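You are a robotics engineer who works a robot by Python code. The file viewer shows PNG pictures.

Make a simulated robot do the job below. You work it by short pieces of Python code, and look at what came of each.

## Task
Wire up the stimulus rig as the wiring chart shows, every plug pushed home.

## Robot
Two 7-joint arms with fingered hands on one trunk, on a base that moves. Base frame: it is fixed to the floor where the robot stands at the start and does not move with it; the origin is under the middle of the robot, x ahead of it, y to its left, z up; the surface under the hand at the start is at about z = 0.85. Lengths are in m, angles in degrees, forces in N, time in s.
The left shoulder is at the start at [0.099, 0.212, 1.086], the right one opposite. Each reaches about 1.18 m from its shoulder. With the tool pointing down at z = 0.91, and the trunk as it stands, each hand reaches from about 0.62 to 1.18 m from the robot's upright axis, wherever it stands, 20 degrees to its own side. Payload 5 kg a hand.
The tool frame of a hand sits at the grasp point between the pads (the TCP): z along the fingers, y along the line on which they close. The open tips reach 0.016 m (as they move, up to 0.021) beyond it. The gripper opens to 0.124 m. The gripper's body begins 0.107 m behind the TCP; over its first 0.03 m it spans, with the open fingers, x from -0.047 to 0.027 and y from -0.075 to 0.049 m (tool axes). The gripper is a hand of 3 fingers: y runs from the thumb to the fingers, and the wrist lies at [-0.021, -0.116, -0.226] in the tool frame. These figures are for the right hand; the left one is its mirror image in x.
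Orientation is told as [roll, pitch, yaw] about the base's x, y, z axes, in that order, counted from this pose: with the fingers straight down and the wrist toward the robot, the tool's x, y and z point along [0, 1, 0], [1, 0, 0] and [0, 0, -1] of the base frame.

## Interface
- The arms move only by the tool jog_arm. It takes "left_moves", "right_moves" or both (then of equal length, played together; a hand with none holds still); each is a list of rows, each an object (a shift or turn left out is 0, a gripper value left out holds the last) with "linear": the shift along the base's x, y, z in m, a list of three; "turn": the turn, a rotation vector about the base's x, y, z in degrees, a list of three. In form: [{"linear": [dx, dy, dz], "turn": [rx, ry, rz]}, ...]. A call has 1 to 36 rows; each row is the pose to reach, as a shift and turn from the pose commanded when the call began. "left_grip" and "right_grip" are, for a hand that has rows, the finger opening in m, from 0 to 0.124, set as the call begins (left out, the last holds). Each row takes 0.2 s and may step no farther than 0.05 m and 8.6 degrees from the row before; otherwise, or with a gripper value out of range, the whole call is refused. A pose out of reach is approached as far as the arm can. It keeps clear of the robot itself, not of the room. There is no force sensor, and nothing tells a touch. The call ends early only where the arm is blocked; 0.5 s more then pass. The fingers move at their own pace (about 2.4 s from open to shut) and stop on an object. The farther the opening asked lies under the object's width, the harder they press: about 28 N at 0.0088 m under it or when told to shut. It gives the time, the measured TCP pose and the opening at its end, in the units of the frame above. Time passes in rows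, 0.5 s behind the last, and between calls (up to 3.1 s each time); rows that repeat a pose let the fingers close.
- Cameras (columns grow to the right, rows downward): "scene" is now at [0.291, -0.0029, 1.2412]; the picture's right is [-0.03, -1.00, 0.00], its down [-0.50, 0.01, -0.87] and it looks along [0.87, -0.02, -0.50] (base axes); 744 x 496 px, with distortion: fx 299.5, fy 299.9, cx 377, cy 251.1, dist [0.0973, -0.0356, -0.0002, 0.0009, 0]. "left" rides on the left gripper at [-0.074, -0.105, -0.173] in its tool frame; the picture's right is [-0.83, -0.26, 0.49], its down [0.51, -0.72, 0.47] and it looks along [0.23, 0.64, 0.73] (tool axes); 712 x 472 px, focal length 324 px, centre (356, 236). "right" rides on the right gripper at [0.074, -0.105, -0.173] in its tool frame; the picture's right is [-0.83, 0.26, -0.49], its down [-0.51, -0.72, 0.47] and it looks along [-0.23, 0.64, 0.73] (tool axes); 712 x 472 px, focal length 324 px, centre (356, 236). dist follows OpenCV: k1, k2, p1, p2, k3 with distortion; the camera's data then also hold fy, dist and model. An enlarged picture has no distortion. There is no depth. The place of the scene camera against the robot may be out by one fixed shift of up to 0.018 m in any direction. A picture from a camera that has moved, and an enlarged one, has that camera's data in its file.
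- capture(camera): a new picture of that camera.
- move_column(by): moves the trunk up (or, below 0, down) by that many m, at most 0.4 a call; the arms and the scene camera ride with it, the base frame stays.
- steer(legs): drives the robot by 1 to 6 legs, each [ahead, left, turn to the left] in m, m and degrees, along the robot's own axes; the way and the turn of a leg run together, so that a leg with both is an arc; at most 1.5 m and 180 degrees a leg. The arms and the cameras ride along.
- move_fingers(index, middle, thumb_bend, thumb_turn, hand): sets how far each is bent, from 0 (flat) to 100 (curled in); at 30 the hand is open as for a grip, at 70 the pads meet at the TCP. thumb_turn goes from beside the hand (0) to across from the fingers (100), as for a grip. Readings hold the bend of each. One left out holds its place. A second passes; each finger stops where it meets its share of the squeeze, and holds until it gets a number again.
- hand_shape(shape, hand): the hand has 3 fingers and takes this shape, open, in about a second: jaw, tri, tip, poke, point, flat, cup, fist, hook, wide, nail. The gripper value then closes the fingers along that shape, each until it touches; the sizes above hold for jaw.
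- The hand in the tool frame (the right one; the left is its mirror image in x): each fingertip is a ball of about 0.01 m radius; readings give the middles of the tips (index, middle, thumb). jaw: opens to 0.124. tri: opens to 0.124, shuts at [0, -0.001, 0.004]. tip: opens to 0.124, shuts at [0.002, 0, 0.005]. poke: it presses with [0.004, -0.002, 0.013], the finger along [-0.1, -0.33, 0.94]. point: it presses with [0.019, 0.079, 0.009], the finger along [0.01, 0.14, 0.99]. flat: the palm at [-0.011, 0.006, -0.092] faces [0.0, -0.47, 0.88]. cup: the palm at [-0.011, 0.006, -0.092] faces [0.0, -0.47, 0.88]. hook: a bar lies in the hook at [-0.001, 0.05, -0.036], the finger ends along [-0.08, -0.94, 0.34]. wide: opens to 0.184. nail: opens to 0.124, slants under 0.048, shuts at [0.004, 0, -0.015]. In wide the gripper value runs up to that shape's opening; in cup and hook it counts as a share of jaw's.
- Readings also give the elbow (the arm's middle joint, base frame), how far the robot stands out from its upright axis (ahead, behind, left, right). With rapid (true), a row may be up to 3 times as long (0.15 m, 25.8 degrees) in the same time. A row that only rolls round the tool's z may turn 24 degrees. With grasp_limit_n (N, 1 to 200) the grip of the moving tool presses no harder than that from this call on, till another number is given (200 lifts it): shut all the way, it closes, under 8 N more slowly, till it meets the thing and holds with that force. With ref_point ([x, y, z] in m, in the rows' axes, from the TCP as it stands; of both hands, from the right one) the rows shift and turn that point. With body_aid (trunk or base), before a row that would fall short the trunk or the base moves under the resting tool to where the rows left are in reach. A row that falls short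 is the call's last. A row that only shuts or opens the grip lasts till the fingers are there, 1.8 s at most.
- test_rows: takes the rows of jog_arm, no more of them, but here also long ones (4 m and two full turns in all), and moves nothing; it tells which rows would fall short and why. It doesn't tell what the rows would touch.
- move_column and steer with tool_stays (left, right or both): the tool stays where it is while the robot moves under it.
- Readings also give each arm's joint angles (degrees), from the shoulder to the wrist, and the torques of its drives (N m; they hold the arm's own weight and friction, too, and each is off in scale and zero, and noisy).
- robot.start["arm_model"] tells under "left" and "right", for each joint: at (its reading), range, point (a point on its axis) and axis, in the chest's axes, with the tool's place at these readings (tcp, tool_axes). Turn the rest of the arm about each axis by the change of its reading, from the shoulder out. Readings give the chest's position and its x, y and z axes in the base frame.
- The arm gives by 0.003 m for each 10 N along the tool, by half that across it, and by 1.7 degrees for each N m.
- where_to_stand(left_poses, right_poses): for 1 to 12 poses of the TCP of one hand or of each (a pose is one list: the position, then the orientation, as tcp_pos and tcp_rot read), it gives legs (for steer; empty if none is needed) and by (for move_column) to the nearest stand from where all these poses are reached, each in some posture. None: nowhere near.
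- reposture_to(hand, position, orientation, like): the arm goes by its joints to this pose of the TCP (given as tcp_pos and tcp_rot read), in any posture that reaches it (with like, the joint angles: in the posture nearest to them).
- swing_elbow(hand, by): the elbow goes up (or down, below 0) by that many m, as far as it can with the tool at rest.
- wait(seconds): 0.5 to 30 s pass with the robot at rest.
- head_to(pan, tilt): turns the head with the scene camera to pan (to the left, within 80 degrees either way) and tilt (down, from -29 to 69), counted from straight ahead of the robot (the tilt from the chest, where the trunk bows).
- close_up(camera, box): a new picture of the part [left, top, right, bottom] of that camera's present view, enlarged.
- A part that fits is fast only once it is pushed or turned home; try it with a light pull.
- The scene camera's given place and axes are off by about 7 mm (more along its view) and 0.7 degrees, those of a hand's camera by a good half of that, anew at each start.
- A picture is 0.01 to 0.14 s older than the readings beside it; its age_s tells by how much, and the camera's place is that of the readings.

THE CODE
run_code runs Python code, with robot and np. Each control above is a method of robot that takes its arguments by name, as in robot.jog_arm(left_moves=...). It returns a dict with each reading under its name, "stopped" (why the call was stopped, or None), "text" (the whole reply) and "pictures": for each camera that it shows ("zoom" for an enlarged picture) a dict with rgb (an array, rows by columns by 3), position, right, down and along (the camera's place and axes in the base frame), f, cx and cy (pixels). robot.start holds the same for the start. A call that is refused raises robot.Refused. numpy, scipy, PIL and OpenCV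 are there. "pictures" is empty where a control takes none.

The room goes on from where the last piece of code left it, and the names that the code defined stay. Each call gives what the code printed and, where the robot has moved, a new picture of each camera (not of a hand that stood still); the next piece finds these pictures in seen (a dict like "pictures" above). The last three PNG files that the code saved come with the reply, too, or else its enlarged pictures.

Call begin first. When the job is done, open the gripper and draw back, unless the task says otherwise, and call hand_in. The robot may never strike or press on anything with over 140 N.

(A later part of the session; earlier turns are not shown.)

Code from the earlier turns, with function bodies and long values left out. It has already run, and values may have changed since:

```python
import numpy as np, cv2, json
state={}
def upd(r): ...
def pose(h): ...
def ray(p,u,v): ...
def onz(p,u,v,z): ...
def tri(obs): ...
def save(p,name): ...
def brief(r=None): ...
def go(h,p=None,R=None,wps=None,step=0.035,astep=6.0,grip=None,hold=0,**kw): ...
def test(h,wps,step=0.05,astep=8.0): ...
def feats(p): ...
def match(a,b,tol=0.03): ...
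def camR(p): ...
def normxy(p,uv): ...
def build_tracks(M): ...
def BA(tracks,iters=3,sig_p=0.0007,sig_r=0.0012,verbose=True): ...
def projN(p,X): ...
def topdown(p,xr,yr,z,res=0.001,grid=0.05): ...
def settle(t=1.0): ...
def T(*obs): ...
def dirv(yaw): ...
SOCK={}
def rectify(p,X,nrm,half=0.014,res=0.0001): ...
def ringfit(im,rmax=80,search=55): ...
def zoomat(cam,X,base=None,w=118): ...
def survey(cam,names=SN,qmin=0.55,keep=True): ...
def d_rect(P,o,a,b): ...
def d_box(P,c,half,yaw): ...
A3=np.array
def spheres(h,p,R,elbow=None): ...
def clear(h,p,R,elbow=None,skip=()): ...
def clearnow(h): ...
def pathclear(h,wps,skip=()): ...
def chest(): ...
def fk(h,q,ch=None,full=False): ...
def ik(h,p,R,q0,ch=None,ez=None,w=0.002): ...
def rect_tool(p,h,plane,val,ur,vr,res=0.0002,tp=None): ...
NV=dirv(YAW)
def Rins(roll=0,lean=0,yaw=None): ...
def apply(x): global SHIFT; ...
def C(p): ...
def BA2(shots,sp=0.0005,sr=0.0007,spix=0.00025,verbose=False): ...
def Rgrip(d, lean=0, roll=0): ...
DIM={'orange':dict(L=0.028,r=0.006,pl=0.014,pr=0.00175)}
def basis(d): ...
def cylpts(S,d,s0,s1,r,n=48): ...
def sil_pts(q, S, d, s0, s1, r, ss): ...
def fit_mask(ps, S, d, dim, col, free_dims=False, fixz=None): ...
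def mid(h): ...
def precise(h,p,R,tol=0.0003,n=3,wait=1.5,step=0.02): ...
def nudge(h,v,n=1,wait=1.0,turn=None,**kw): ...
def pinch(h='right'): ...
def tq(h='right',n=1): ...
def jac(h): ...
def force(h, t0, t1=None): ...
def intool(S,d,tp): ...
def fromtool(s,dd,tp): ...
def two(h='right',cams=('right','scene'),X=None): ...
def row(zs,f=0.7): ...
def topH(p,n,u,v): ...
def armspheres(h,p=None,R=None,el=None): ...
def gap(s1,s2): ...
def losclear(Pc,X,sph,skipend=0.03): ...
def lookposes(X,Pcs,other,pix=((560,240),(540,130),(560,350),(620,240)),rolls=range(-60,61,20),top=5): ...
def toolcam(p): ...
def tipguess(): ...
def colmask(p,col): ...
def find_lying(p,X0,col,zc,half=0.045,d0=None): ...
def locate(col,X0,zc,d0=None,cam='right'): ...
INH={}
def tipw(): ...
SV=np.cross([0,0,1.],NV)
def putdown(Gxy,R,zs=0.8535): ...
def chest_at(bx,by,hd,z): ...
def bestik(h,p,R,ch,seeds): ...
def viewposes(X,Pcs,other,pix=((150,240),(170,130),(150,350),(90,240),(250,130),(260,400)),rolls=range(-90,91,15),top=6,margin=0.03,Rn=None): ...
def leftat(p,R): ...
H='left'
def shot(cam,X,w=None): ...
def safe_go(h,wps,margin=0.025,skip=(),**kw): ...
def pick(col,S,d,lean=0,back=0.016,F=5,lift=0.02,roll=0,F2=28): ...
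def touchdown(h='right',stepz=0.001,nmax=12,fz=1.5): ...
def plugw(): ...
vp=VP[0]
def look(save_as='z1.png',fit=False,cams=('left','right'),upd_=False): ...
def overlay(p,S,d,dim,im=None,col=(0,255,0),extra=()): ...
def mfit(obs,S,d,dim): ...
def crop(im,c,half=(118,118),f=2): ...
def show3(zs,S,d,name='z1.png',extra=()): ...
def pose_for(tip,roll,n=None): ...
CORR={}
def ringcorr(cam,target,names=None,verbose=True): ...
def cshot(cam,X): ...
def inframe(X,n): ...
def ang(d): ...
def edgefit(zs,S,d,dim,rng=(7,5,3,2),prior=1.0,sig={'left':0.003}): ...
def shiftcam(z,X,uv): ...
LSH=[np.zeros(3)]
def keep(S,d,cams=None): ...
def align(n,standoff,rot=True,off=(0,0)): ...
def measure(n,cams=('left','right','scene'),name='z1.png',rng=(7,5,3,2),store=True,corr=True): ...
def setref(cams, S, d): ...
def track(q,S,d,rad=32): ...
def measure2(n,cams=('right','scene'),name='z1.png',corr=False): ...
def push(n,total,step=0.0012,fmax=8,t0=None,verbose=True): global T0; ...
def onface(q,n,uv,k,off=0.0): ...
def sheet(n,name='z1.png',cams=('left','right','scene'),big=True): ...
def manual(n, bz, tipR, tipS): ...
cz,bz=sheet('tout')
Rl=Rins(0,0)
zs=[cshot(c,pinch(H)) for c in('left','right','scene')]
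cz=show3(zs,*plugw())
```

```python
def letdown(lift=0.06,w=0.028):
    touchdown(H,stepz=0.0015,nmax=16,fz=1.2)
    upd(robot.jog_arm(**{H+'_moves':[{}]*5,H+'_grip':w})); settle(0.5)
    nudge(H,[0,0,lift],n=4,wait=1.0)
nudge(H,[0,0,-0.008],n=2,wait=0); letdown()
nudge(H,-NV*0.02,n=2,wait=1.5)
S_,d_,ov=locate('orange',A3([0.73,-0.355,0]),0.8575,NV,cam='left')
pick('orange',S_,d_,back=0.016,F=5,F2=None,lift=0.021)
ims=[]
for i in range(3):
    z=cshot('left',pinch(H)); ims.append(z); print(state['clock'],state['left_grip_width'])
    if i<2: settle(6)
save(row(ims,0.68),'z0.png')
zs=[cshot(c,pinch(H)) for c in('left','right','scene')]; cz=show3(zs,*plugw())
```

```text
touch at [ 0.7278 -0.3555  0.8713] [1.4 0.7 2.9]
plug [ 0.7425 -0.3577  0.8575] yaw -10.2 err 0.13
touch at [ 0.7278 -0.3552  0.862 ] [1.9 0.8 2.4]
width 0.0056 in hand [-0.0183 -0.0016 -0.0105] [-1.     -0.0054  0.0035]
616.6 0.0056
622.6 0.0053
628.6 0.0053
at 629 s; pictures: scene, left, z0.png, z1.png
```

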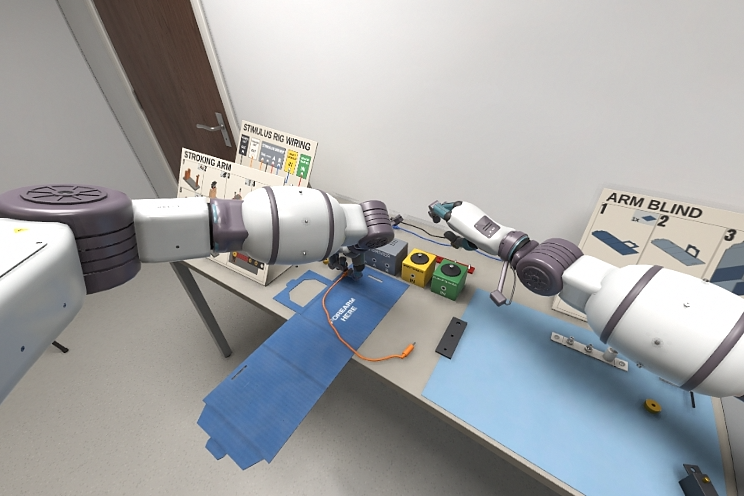

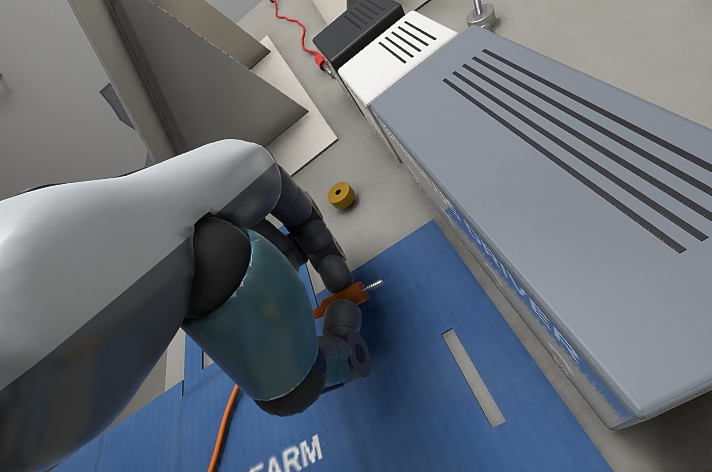

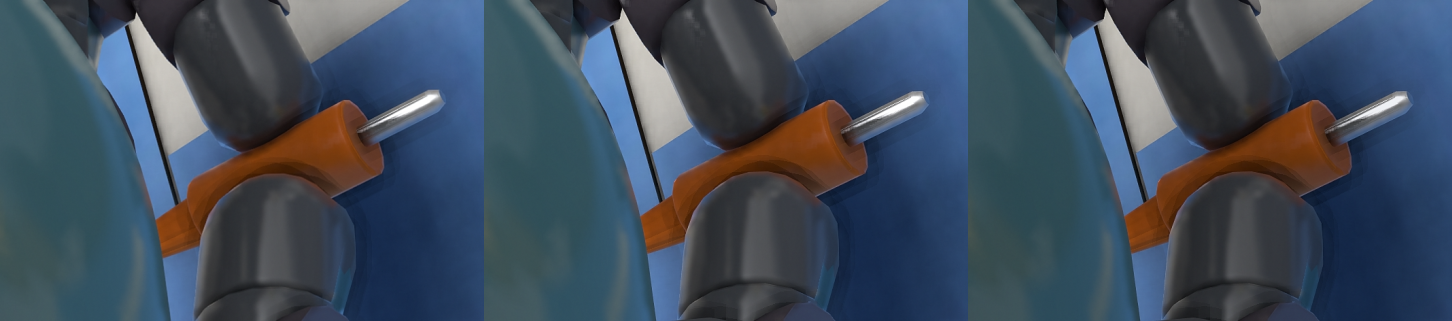

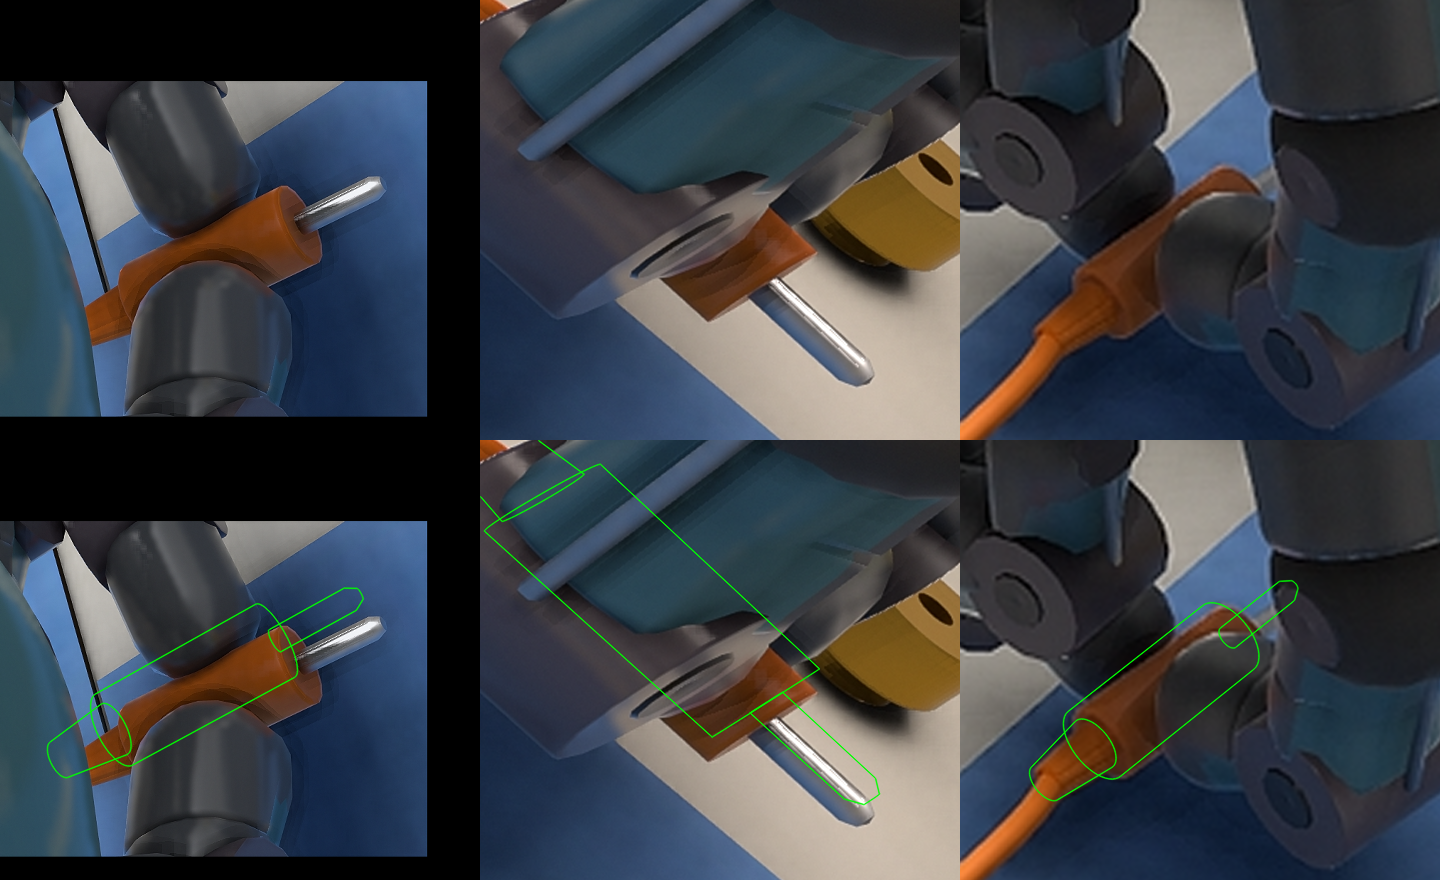

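```python
LSH[0]=pose(H)[1].T@A3([-0.0013,-0.0001,0.0001])
def approach(n,roll,so=0.008,via=0.035):
    p1,R1=pose_for(SOCK[n]-NV*via+A3([0,0,0.003]),roll); p2,R2=pose_for(SOCK[n]-NV*so,roll)
    print(pathclear(H,[(p1,R1),(p2,R2)],skip=('table',)))
    go(H,wps=[(p1,R1),(p2,R2)],step=0.008,astep=3); settle(2); print(state[H+'_joint angles'],state[H+'_grip_width'],clearnow(H),round(gap(armspheres('left'),armspheres('right')),3))
    ringcorr('right',n,verbose=False); ringcorr('scene',n,verbose=False); print(CORR)
INH['s']=INH['s']+A3([-0.001,0,0.001])
approach('tout',12); cz,bz=sheet('tout')
```

```text
(0.02, 'boxes', 4, [0.779, -0.223, 0.871])
[101.5, 31.0, -103.4, 65.8, 43.4, -87.8, 115.2] 0.0053 {'boxes': (0.02, 4), 'table': (0.023, 2), 'stroke': (0.07, 9)} 0.117
{'right': array([-0.0005, -0.0003, -0.0012]), 'scene': array([-0.    ,  0.0001,  0.    ]), 'left': array([-0.0011, -0.0012, -0.0009])}
at 635 s; pictures: scene, left, z1.png
```

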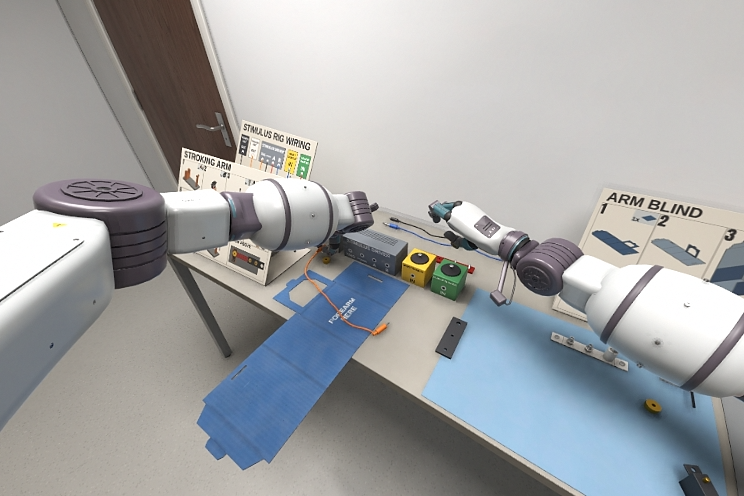

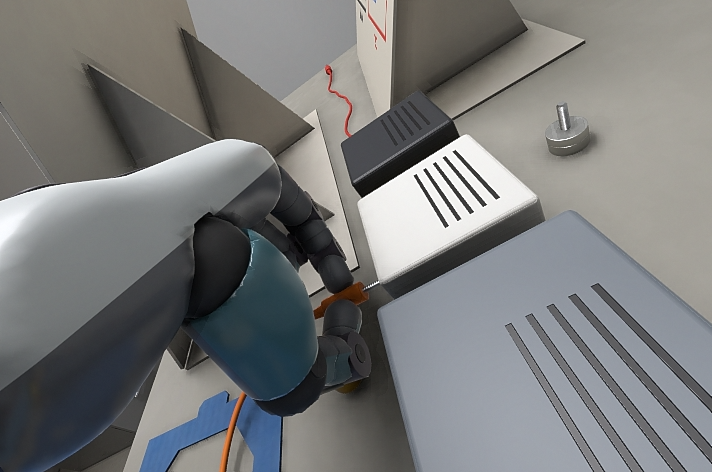

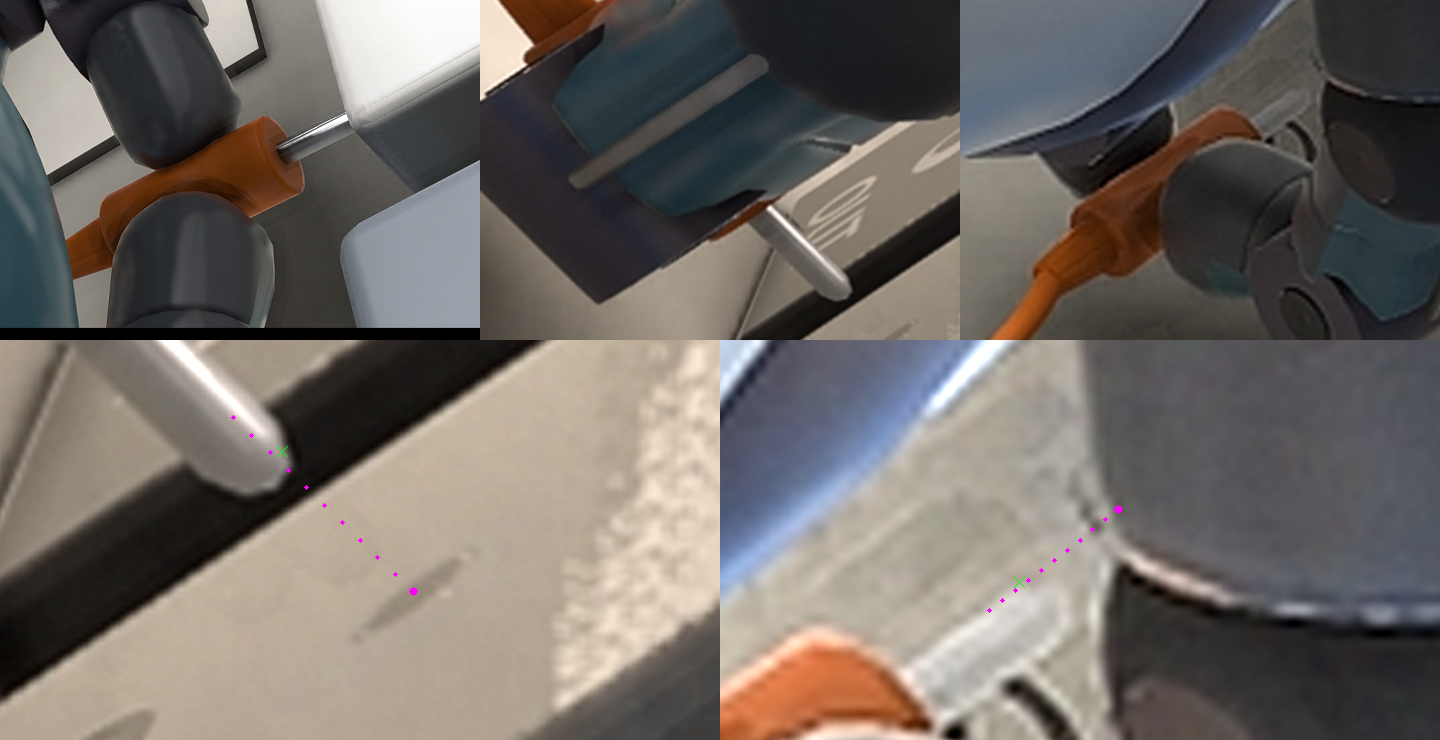

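```python
def fullfit(n,cz,bz,tipR,tipS,relS=None,axR=(),axL=(),axS=(),refine=True):
    dim=DIM[INH['col']]; S,d=plugw(); tp=lambda k,uv:(uv[0]-480*k+0.5,uv[1]+60.5)
    obs=[(bz[0],dict(tip=(tipR[0]+.5,tipR[1]-339.5))),(bz[1],dict(tip=(tipS[0]-719.5,tipS[1]-339.5))),(cz[1],dict(ax=[tp(1,u) for u in axR])),(cz[2],dict(ax=[tp(2,u) for u in axS],**({'rel':tp(2,relS)} if relS else {})))]
    S,d=mfit(obs,S,d,dim); print('manual',inframe(S+d*dim['pl'],n),ang(d)); cams=cz
    if refine:
        cl=cz[0]
        if len(axL): cl=shiftcam(cl,S,tp(0,axL[0]))
        S,d,cams=edgefit([cl,cz[1],cz[2]],S,d,dim,rng=(3,2,2)); print('refined',inframe(S+d*dim['pl'],n),ang(d))
    keep(S,d); save(np.hstack([overlay(z,S,d,dim,extra=[SOCK[n]]) for z in cams])[60:400],'z0.png')
fullfit('tout',cz,bz,(273,482),(1065,600),relS=(1046,279),axR=[(760,217)],axL=[(283,152)])
align('tout',0.003); cz,bz=sheet('tout')
```

```text
res [-0.04  0.21 -0.04  0.09  0.27  0.08 -0.21]
manual [-7.27 -2.56 -0.19] [-4.   0.8]
refined [-7.06 -2.74  0.15] [-4.3  1.2]
at 638 s; pictures: scene, left, z0.png, z1.png
```

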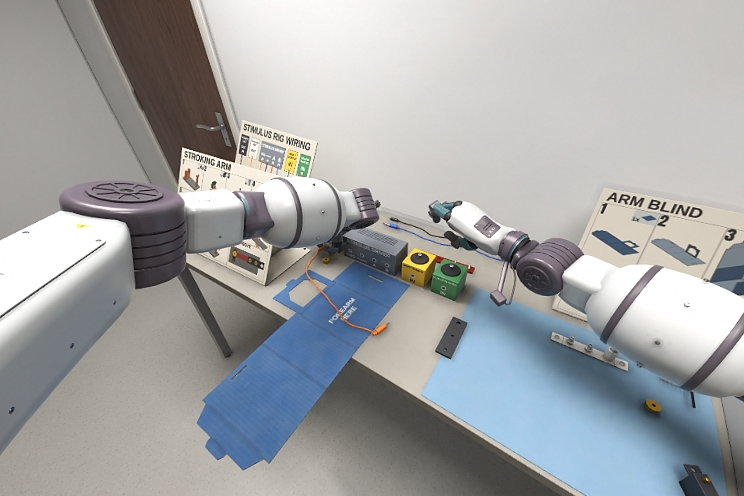

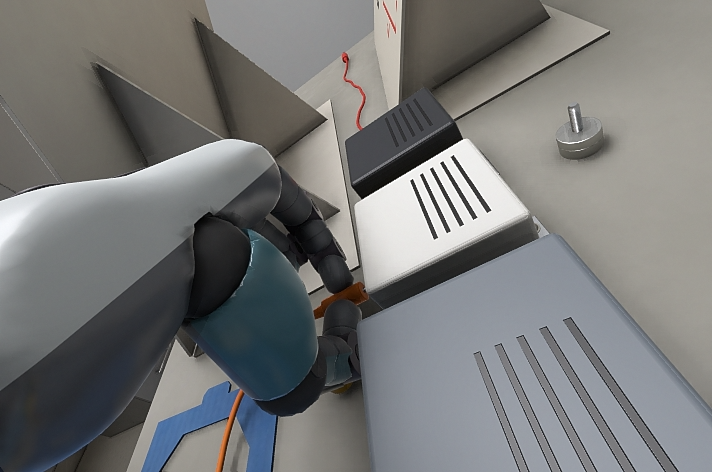

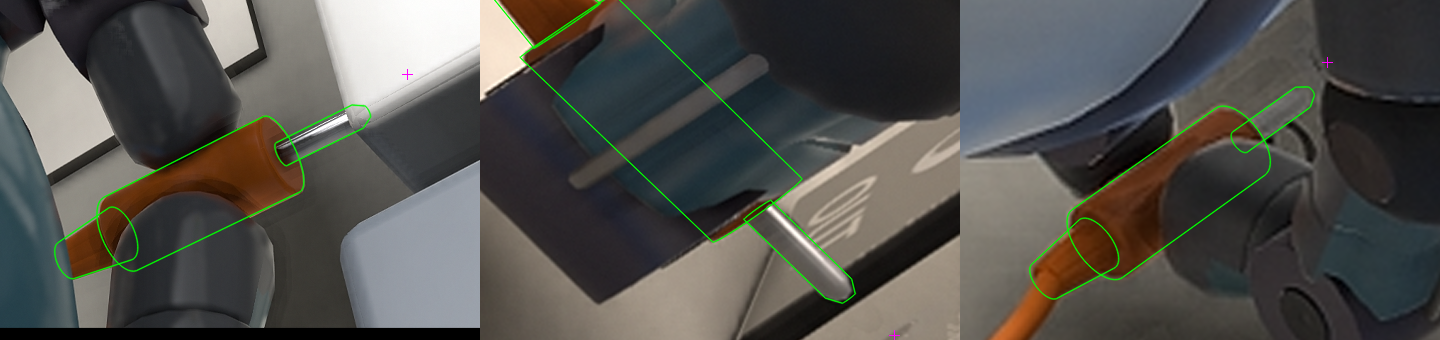

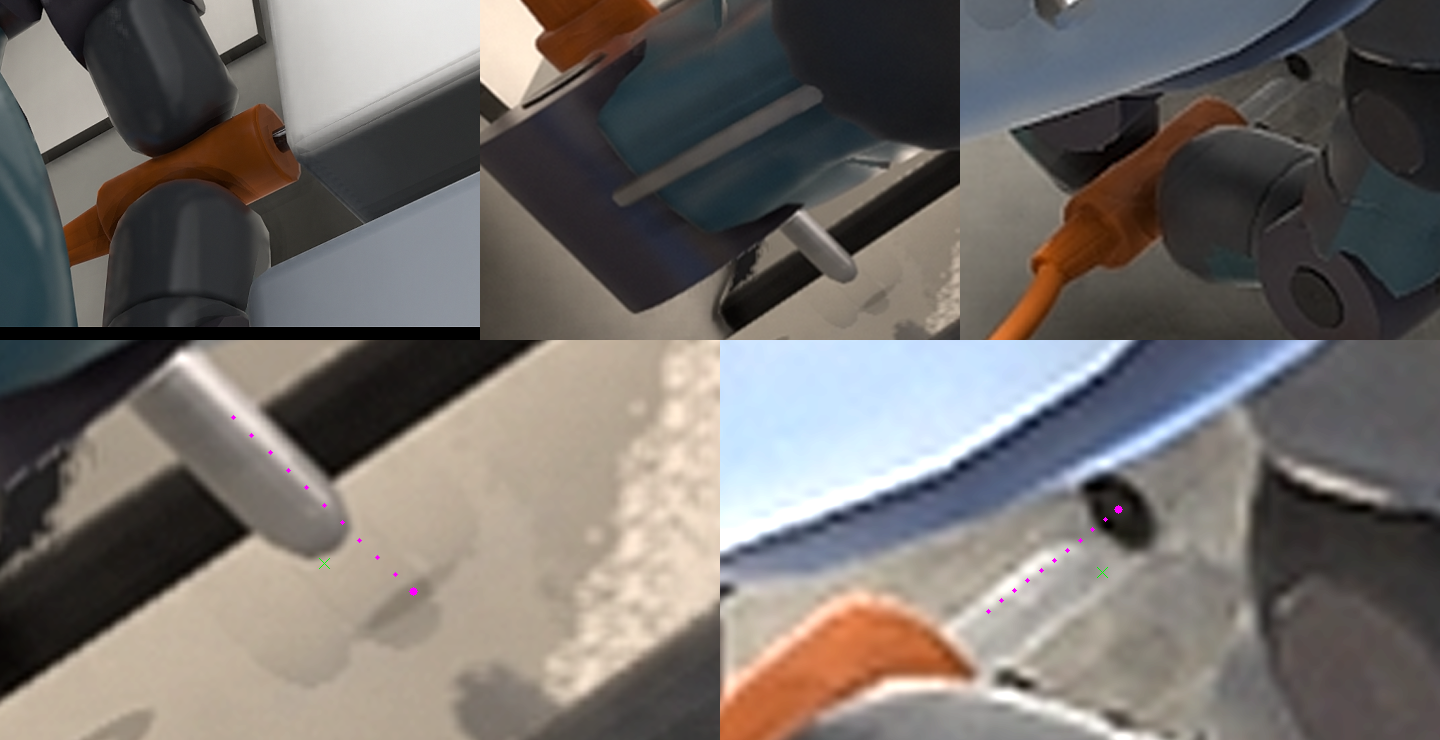

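```python
manual('tout',bz,(331,546),(1093,553)); align('tout',0.002,rot=False); cz,bz=sheet('tout')
```

```text
tip [-3.45 -1.07 -0.47] miss [0.28 0.28] s [-0.02   -0.0026 -0.0099]
at 640 s; pictures: scene, z1.png
```

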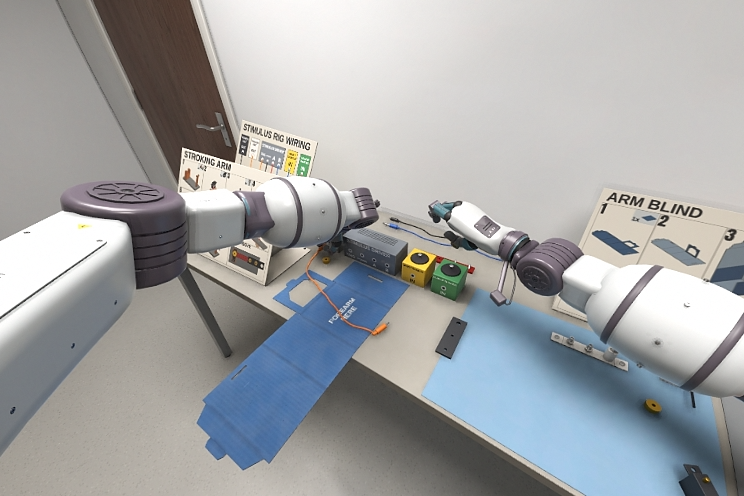

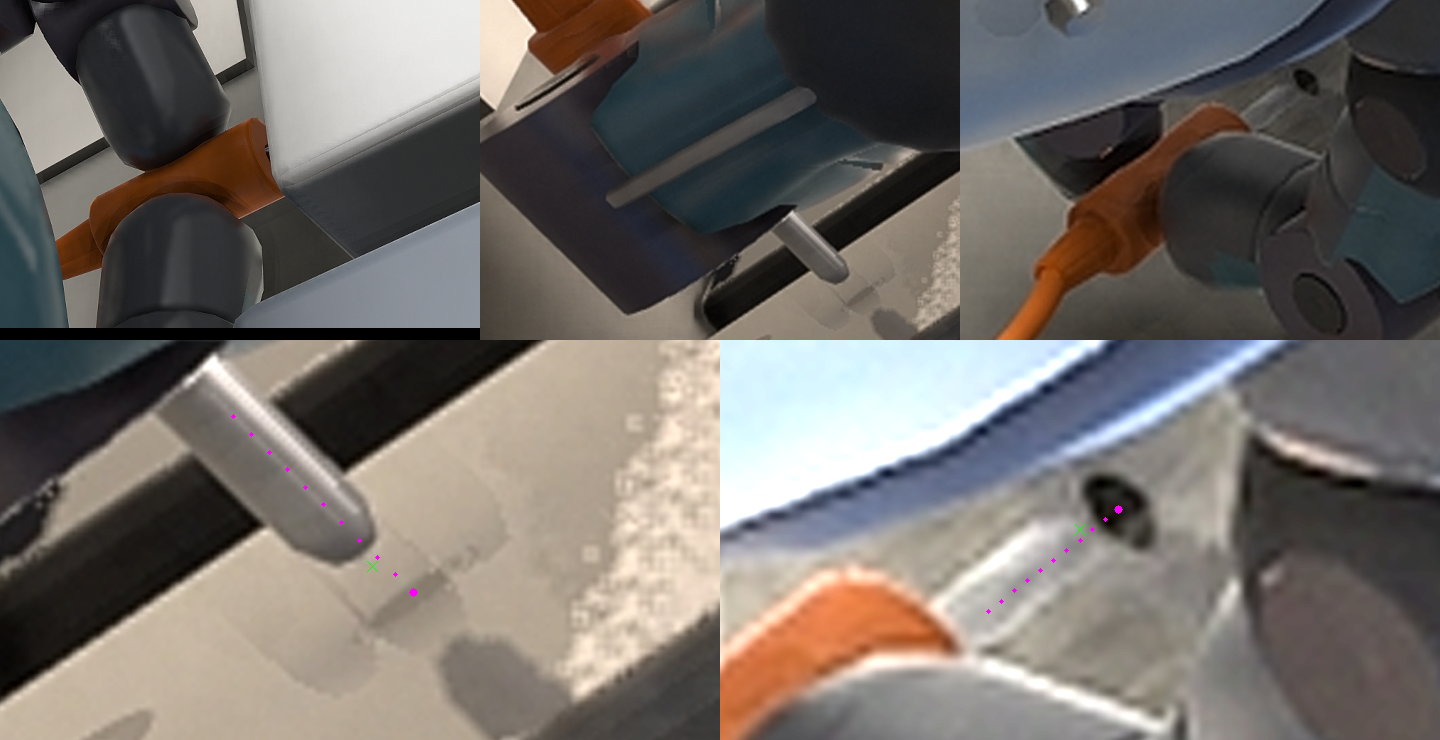

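```python
manual('tout',bz,(359,552),(1083,531)); nudge(H,A3([0,0,0.0003])-SV*0.0002,wait=0.5)
push('tout',0.018,fmax=3.2)
cz,bz=sheet('tout')
```

```text
tip [-2.35  0.45 -0.32] miss [0.23 0.23] s [-0.0191 -0.0032 -0.0105]
0 tip [-1.99 -0.22  1.18] F [ 0.4 -0.1 -0.9]
1 tip [-0.27  0.75  1.18] F [ 0.5  0.8 -1.1]
2 tip [ 1.39  1.3  -0.42] F [-0.3 -0.2 -0.2]
3 tip [2.25 0.68 0.28] F [-0.2 -0.5 -0.2]
4 tip [4.27 0.56 1.78] F [-1.1 -0.1 -0.3]
5 tip [ 3.65 -0.3   0.98] F [-1.6 -0.5 -0. ]
6 tip [4.81 0.27 0.68] F [-1.9  0.9 -1.2]
7 tip [5.4  0.07 2.44] F [-2.   0.6 -0.5]
8 tip [8.74 0.88 3.04] F [-1.6  1.6 -2.5]
9 tip [8.71 0.18 2.34] F [-2.7  0.5 -1.3]
10 tip [ 9.94 -1.22  3.04] F [-2.4 -0.5  0.2]
11 tip [11.75 -1.25  2.04] F [-1.9  0.1 -0.8]
12 tip [13.28 -0.4   1.24] F [-2.4 -0.3 -0.1]
13 tip [13.34  0.    1.04] F [-2.8 -1.1  0.3]
14 tip [13.55 -0.08  2.34] F [-2.6  0.3 -1.3]
at 657 s; pictures: scene, left, z1.png
```

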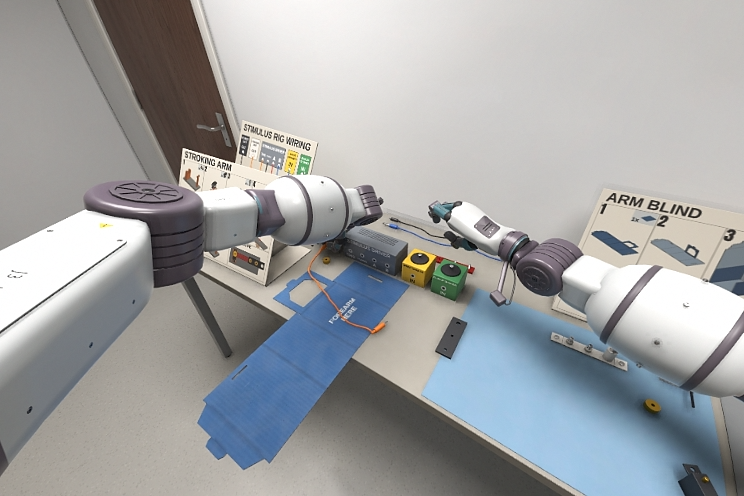

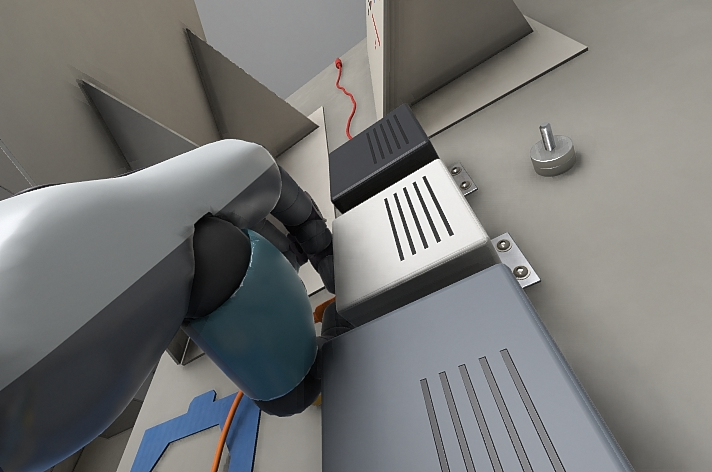

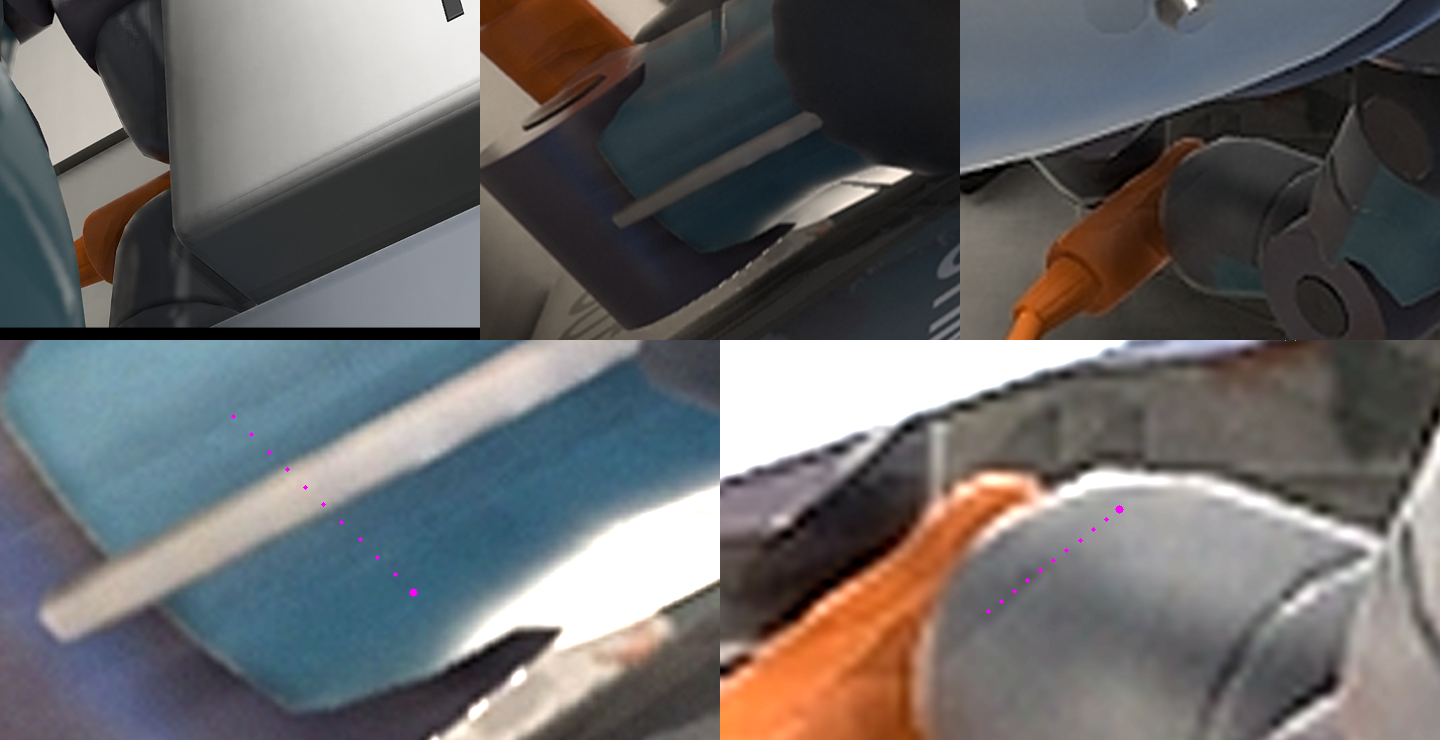

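```python
nudge(H,-NV*0.0015,wait=0.5)
upd(robot.jog_arm(left_moves=[{}]*5,left_grip=0.019)); settle(0.5)
nudge(H,-NV*0.022+A3([0,0,0.002]),n=4,wait=1.5); brief()
def sockview(n,col,name='z1.png',cams=('left','right','scene'),depth=0.0):
    INH['col']=col; S=SOCK[n]-NV*depth
    CORR['left']=pose(H)[1]@LSH[0]; zs=[cshot(c,S-NV*0.01) for c in cams]; zs=[z for z in zs if z is not None]
    cz=show3(zs,S,NV,name='_tmp.jpg')
    save(np.vstack([np.hstack([z['rgb'] for z in cz])[20:380],np.hstack([overlay(z,S,NV,DIM[col],extra=[SOCK[n]]) for z in cz])[20:380]]),name); return cz
ringcorr('right','tout',names=['TRIG','POWER','A'],verbose=False)
cz=sockview('tout','orange')
```

```text
left [0.7785, -0.2237, 0.8737] [1.2, -11.9, 88.9] w 0.0194 nail q [101.1, 29.1, -102.5, 62.3, 44.8, -90.8, 115.4] elb [0.3519, -0.2822, 1.2168]
right [0.8255, -0.5753, 1.037] [-36.5, -49.5, 93.6] w 0.029 nail q [79.1, 40.9, -71.7, 93.5, 58.3, 4.6, -14.8] elb [0.5024, -1.1889, 1.1081]
t 662.8 base [-0.0002, -0.8073, 15.2] chest [0.0323, -0.7984, 1.3085] trunk [-0.489, 0.075] out [0.954, 0.26, 0.502, 0.591]
at 663 s; pictures: scene, left, z1.png
```

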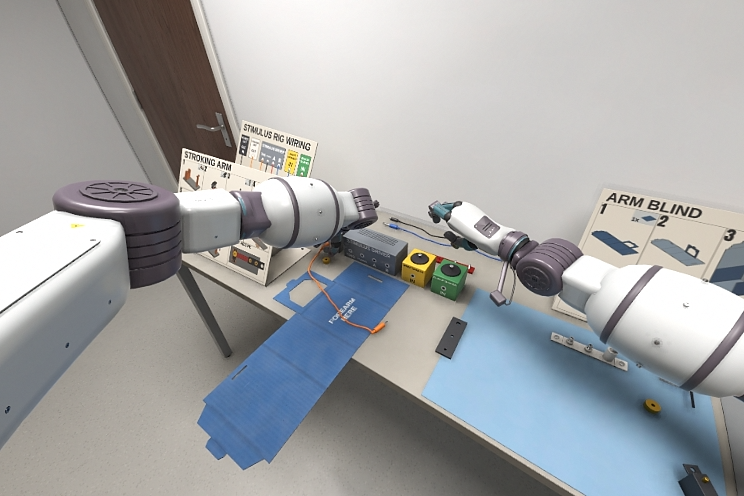

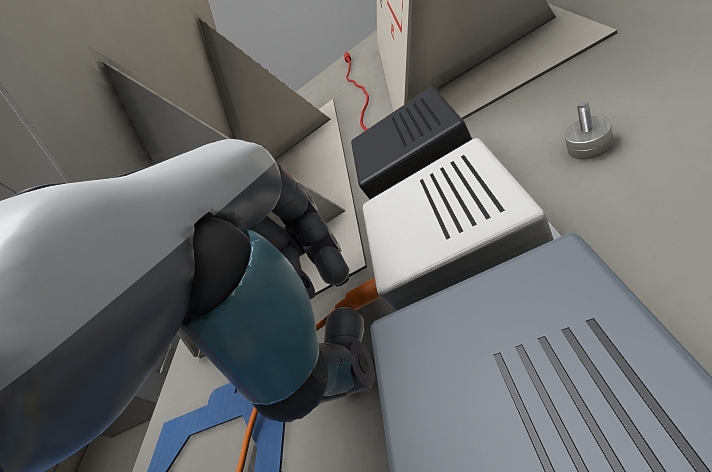

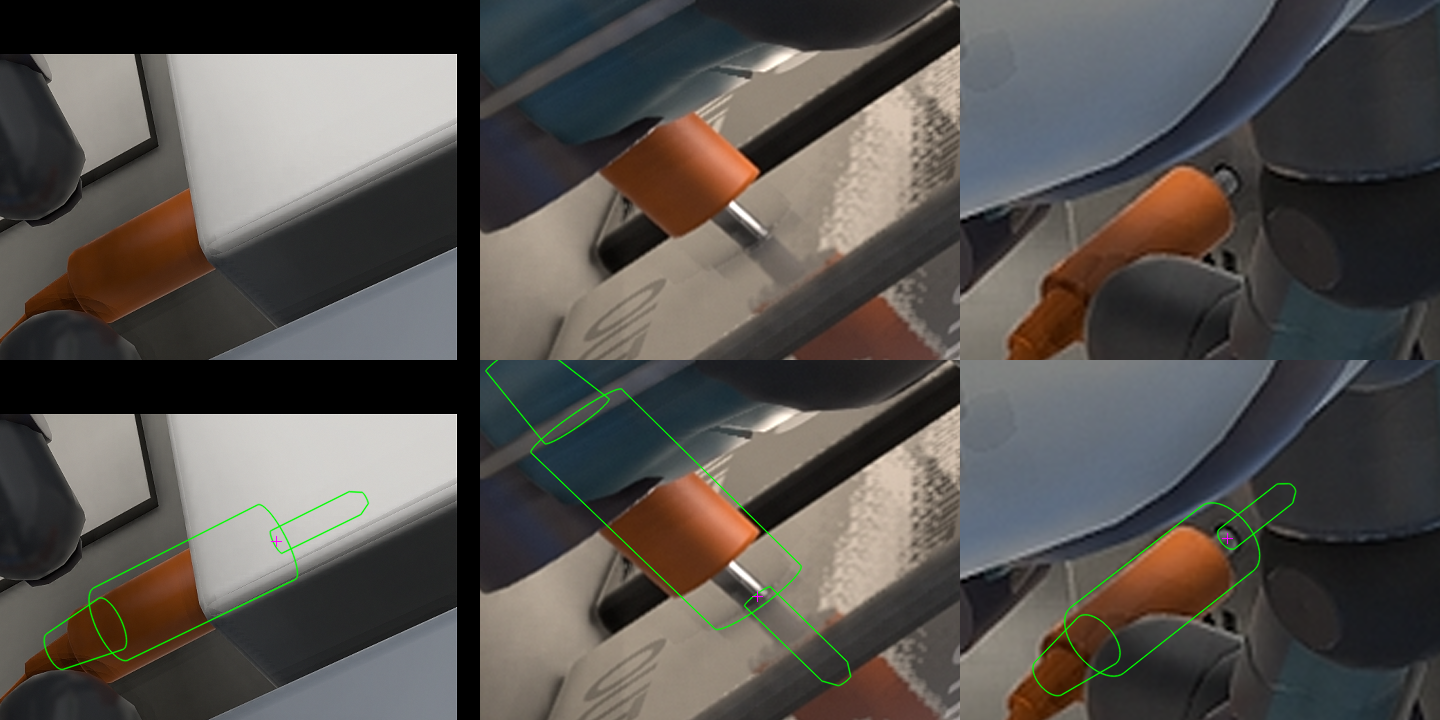

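```python
def regrip(n,gapmm,roll,back=0.019,F=22,dz=-0.0008):
    S=SOCK[n]-NV*gapmm/1000; G=S-NV*back+A3([0,0,dz]); Rg=Rins(roll,0)
    go(H,G-Rg@mid(H),Rg,step=0.005,astep=3); settle(1.0)
    dv=G-pinch(H)
    if np.linalg.norm(dv)>0.0012: nudge(H,dv*0.6,wait=0.5)
    t0=tq(H)
    upd(robot.jog_arm(**{H+'_moves':[{}]*5,H+'_grip':0.0},grasp_limit_n=F)); settle(0.5)
    INH['s'],INH['d']=intool(S,NV,pose(H)); print('width',state[H+'_grip_width'],'F',np.round(force(H,t0),1)); return t0
t0=regrip('tout',6,12)
push('tout',0.018,step=0.0015,fmax=11,t0=t0)
cz=sockview('tout','orange')
```

```text
width 0.0055 F [-0.  -0.2  0.8]
0 tip [8.62 1.6  0.35] F [-1.1 -0.  -1.9]
1 tip [ 9.39 -0.08  0.05] F [-2.9  1.3 -2.9]
2 tip [ 9.91  0.46 -0.29] F [-6.1 -0.1 -2.2]
3 tip [10.62  2.21 -0.37] F [-7.7  1.  -4.3]
4 tip [11.86  1.51 -0.91] F [-8.9  1.1 -2.4]
5 tip [13.15  1.66 -0.7 ] F [-9.9  0.2 -4.8]
6 tip [16.32  0.89 -0.7 ] F [-6.1  1.2 -2.1]
7 tip [16.5   1.08 -0.81] F [-9.4 -0.5 -3.1]
8 tip [17.8   1.26  0.29] F [-11.5  -0.2  -3.9]
at 677 s; pictures: scene, left, z1.png
```

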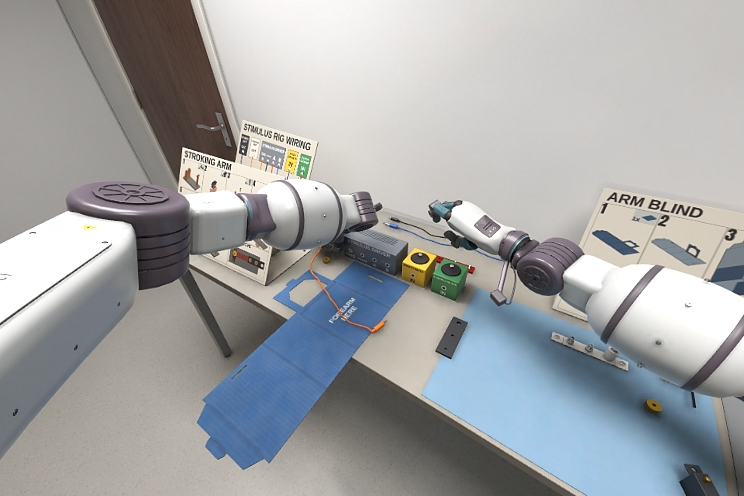

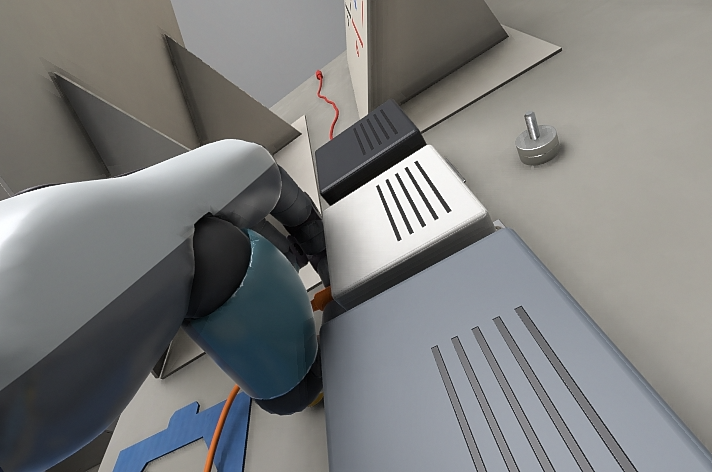

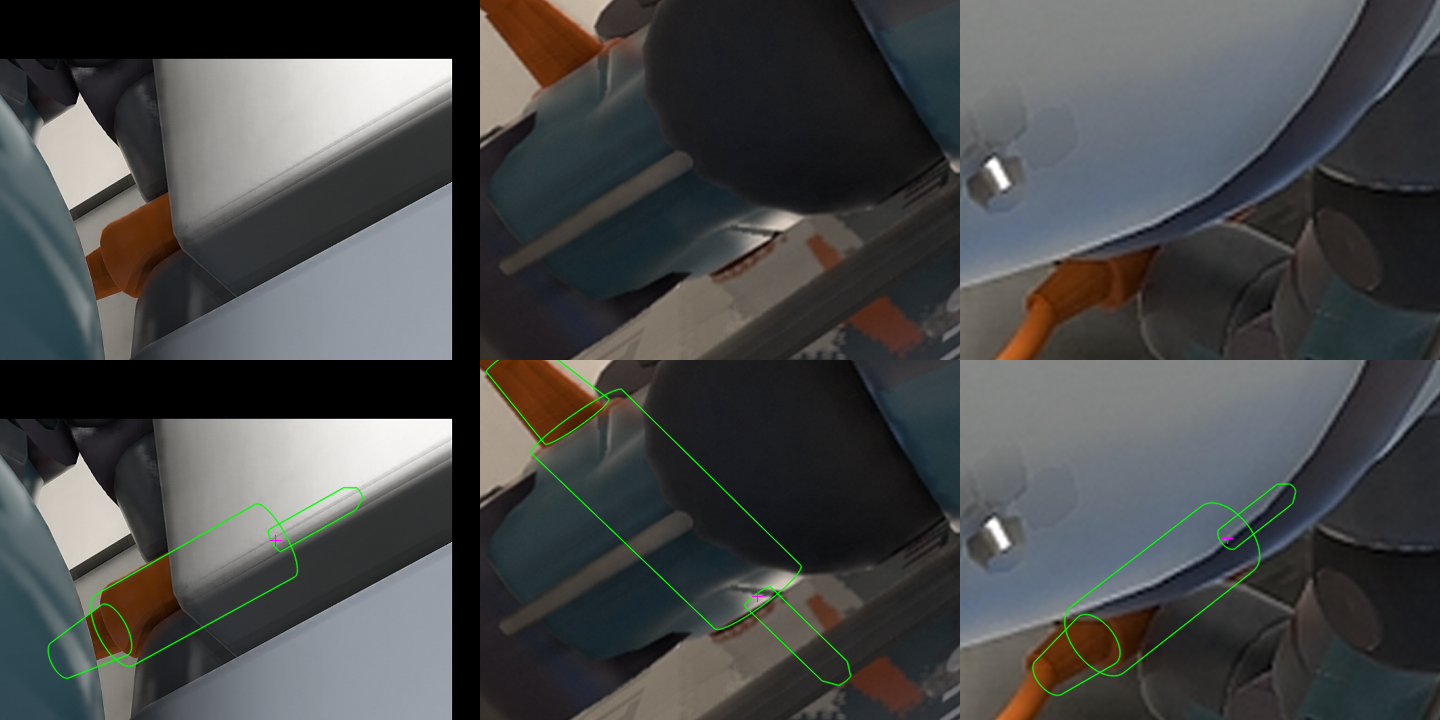

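```python
def relax_release(n,t0,pull=2.0,w=0.019,out=0.03,up=0.002):
    for i in range(14):
        nudge(H,-NV*0.001,wait=0.5); F=force(H,t0)@NV
        if F>pull: break
    print('pulled with',round(F,1),'N after',i+1,'mm')
    nudge(H,NV*0.001,wait=0.5)
    upd(robot.jog_arm(**{H+'_moves':[{}]*5,H+'_grip':w})); settle(0.5)
    nudge(H,-NV*out*0.5+A3([0,0,up]),n=3,wait=0); nudge(H,-NV*out*0.5+A3([0,0,0.03]),n=3,wait=1.5)
relax_release('tout',t0)
ringcorr('right','tout',names=['TRIG','POWER','A'],verbose=False)
cz=sockview('tout','orange')
```

```text
pulled with 3.0 N after 9 mm
at 694 s; pictures: scene, left, z1.png
```

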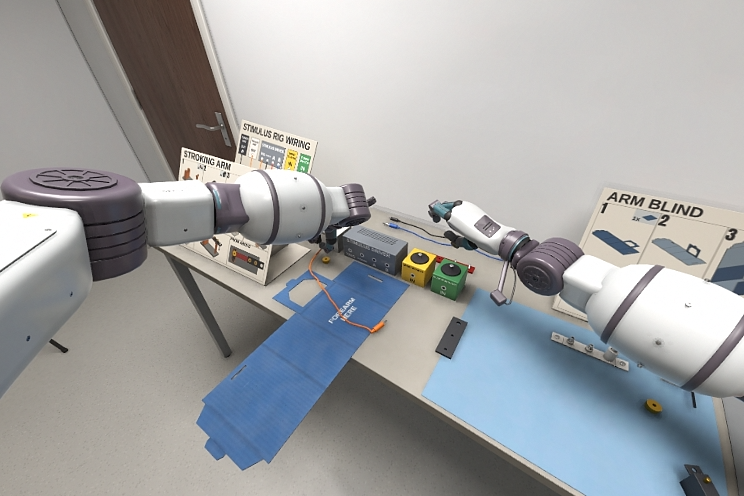

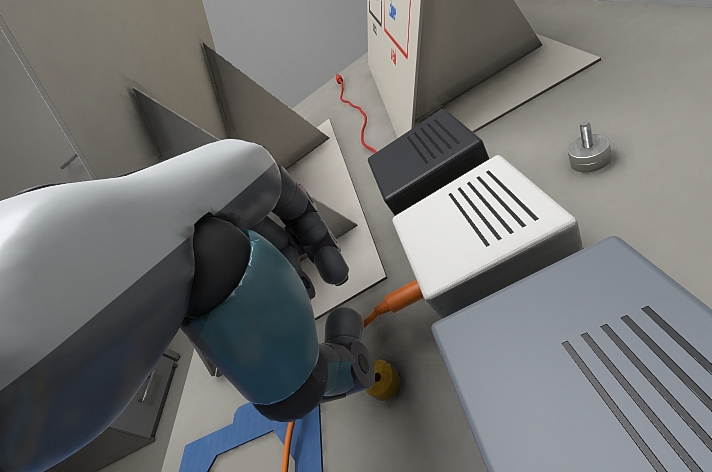

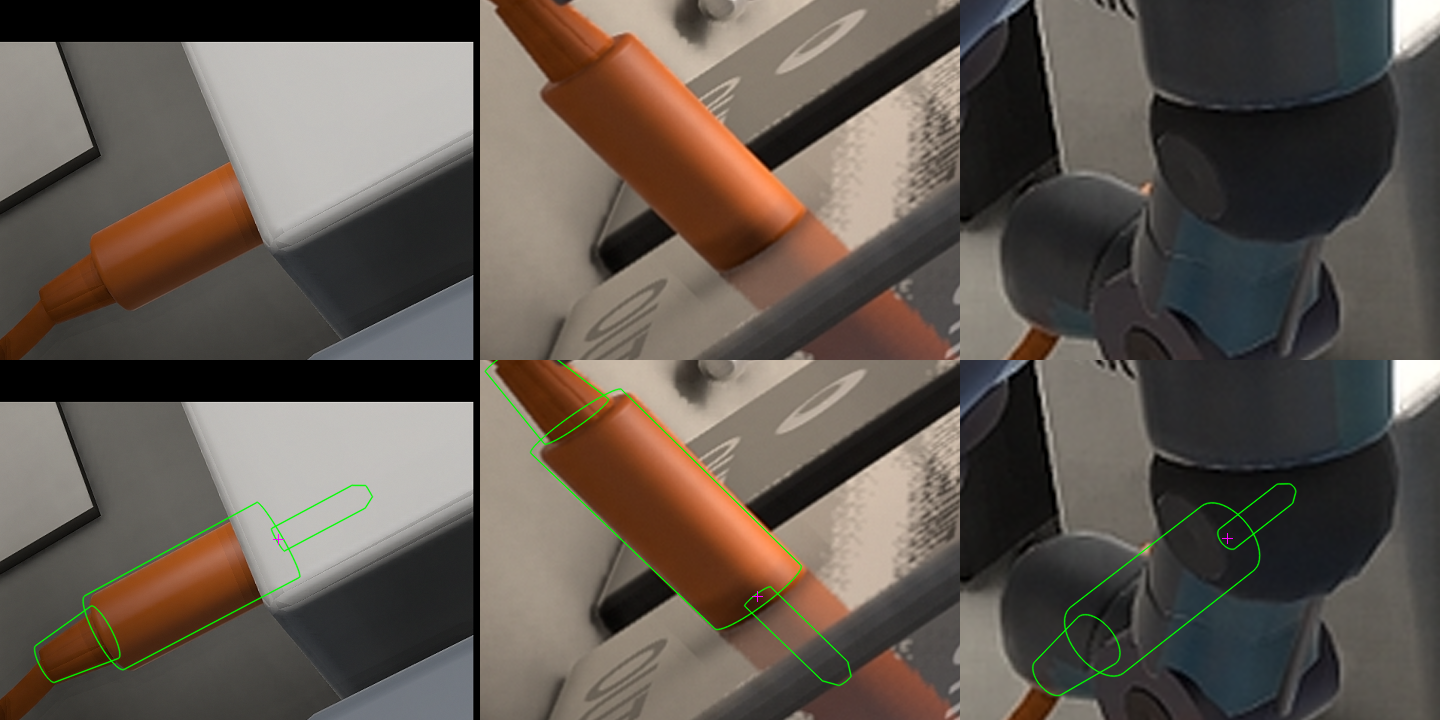

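```python
VIEW1=(vp['p'].copy(),vp['R'].copy())
RPARK=(A3([0.76,-0.88,1.2]),vp['R'].copy())
s_=dict(seen['scene'],cam='scene'); X0=onz(C(s_),378,328,0.856); X1=onz(C(s_),385,323,0.856); print(X0,X1)
safe_go('right',[RPARK]); 
S0,d0=find_lying(s_,X0,'orange',0.856); print(S0,d0)
Rg=Rgrip(d0)
safe_go('left',[([0.72,-0.28,0.97],Rins(0,0)),(S0-d0*0.03+A3([0,0,0.075]),Rg)],step=0.025); settle(1.5); brief()
S_,d_,ov=locate('orange',S0-d0*0.014,0.8558,d0,cam='left'); save(ov,'z1.png')
```

```text
[ 0.6096 -0.5125  0.856 ] [ 0.6302 -0.5209  0.856 ]
[ 0.6269 -0.5178  0.856 ] [ 0.9397 -0.342   0.    ]
left [0.5983, -0.5073, 0.9324] [-0.1, 0.0, 70.3] w 0.0197 nail q [103.4, 36.6, -99.3, 114.0, 51.6, -105.6, 132.5] elb [0.3141, -0.236, 1.2411]
right [0.7583, -0.8805, 1.2007] [-36.5, -49.5, 93.5] w 0.029 nail q [118.4, 80.3, -106.0, 114.0, 30.8, 19.3, 33.1] elb [0.3415, -1.4146, 1.3053]
t 702.4 base [-0.0002, -0.8073, 15.2] chest [0.0326, -0.7993, 1.3078] trunk [-0.489, 0.075] out [0.722, 0.26, 0.549, 0.759]
plug [ 0.6287 -0.5168  0.8558] yaw -20.7 err 0.03
at 702 s; pictures: scene, right, left, z1.png
```

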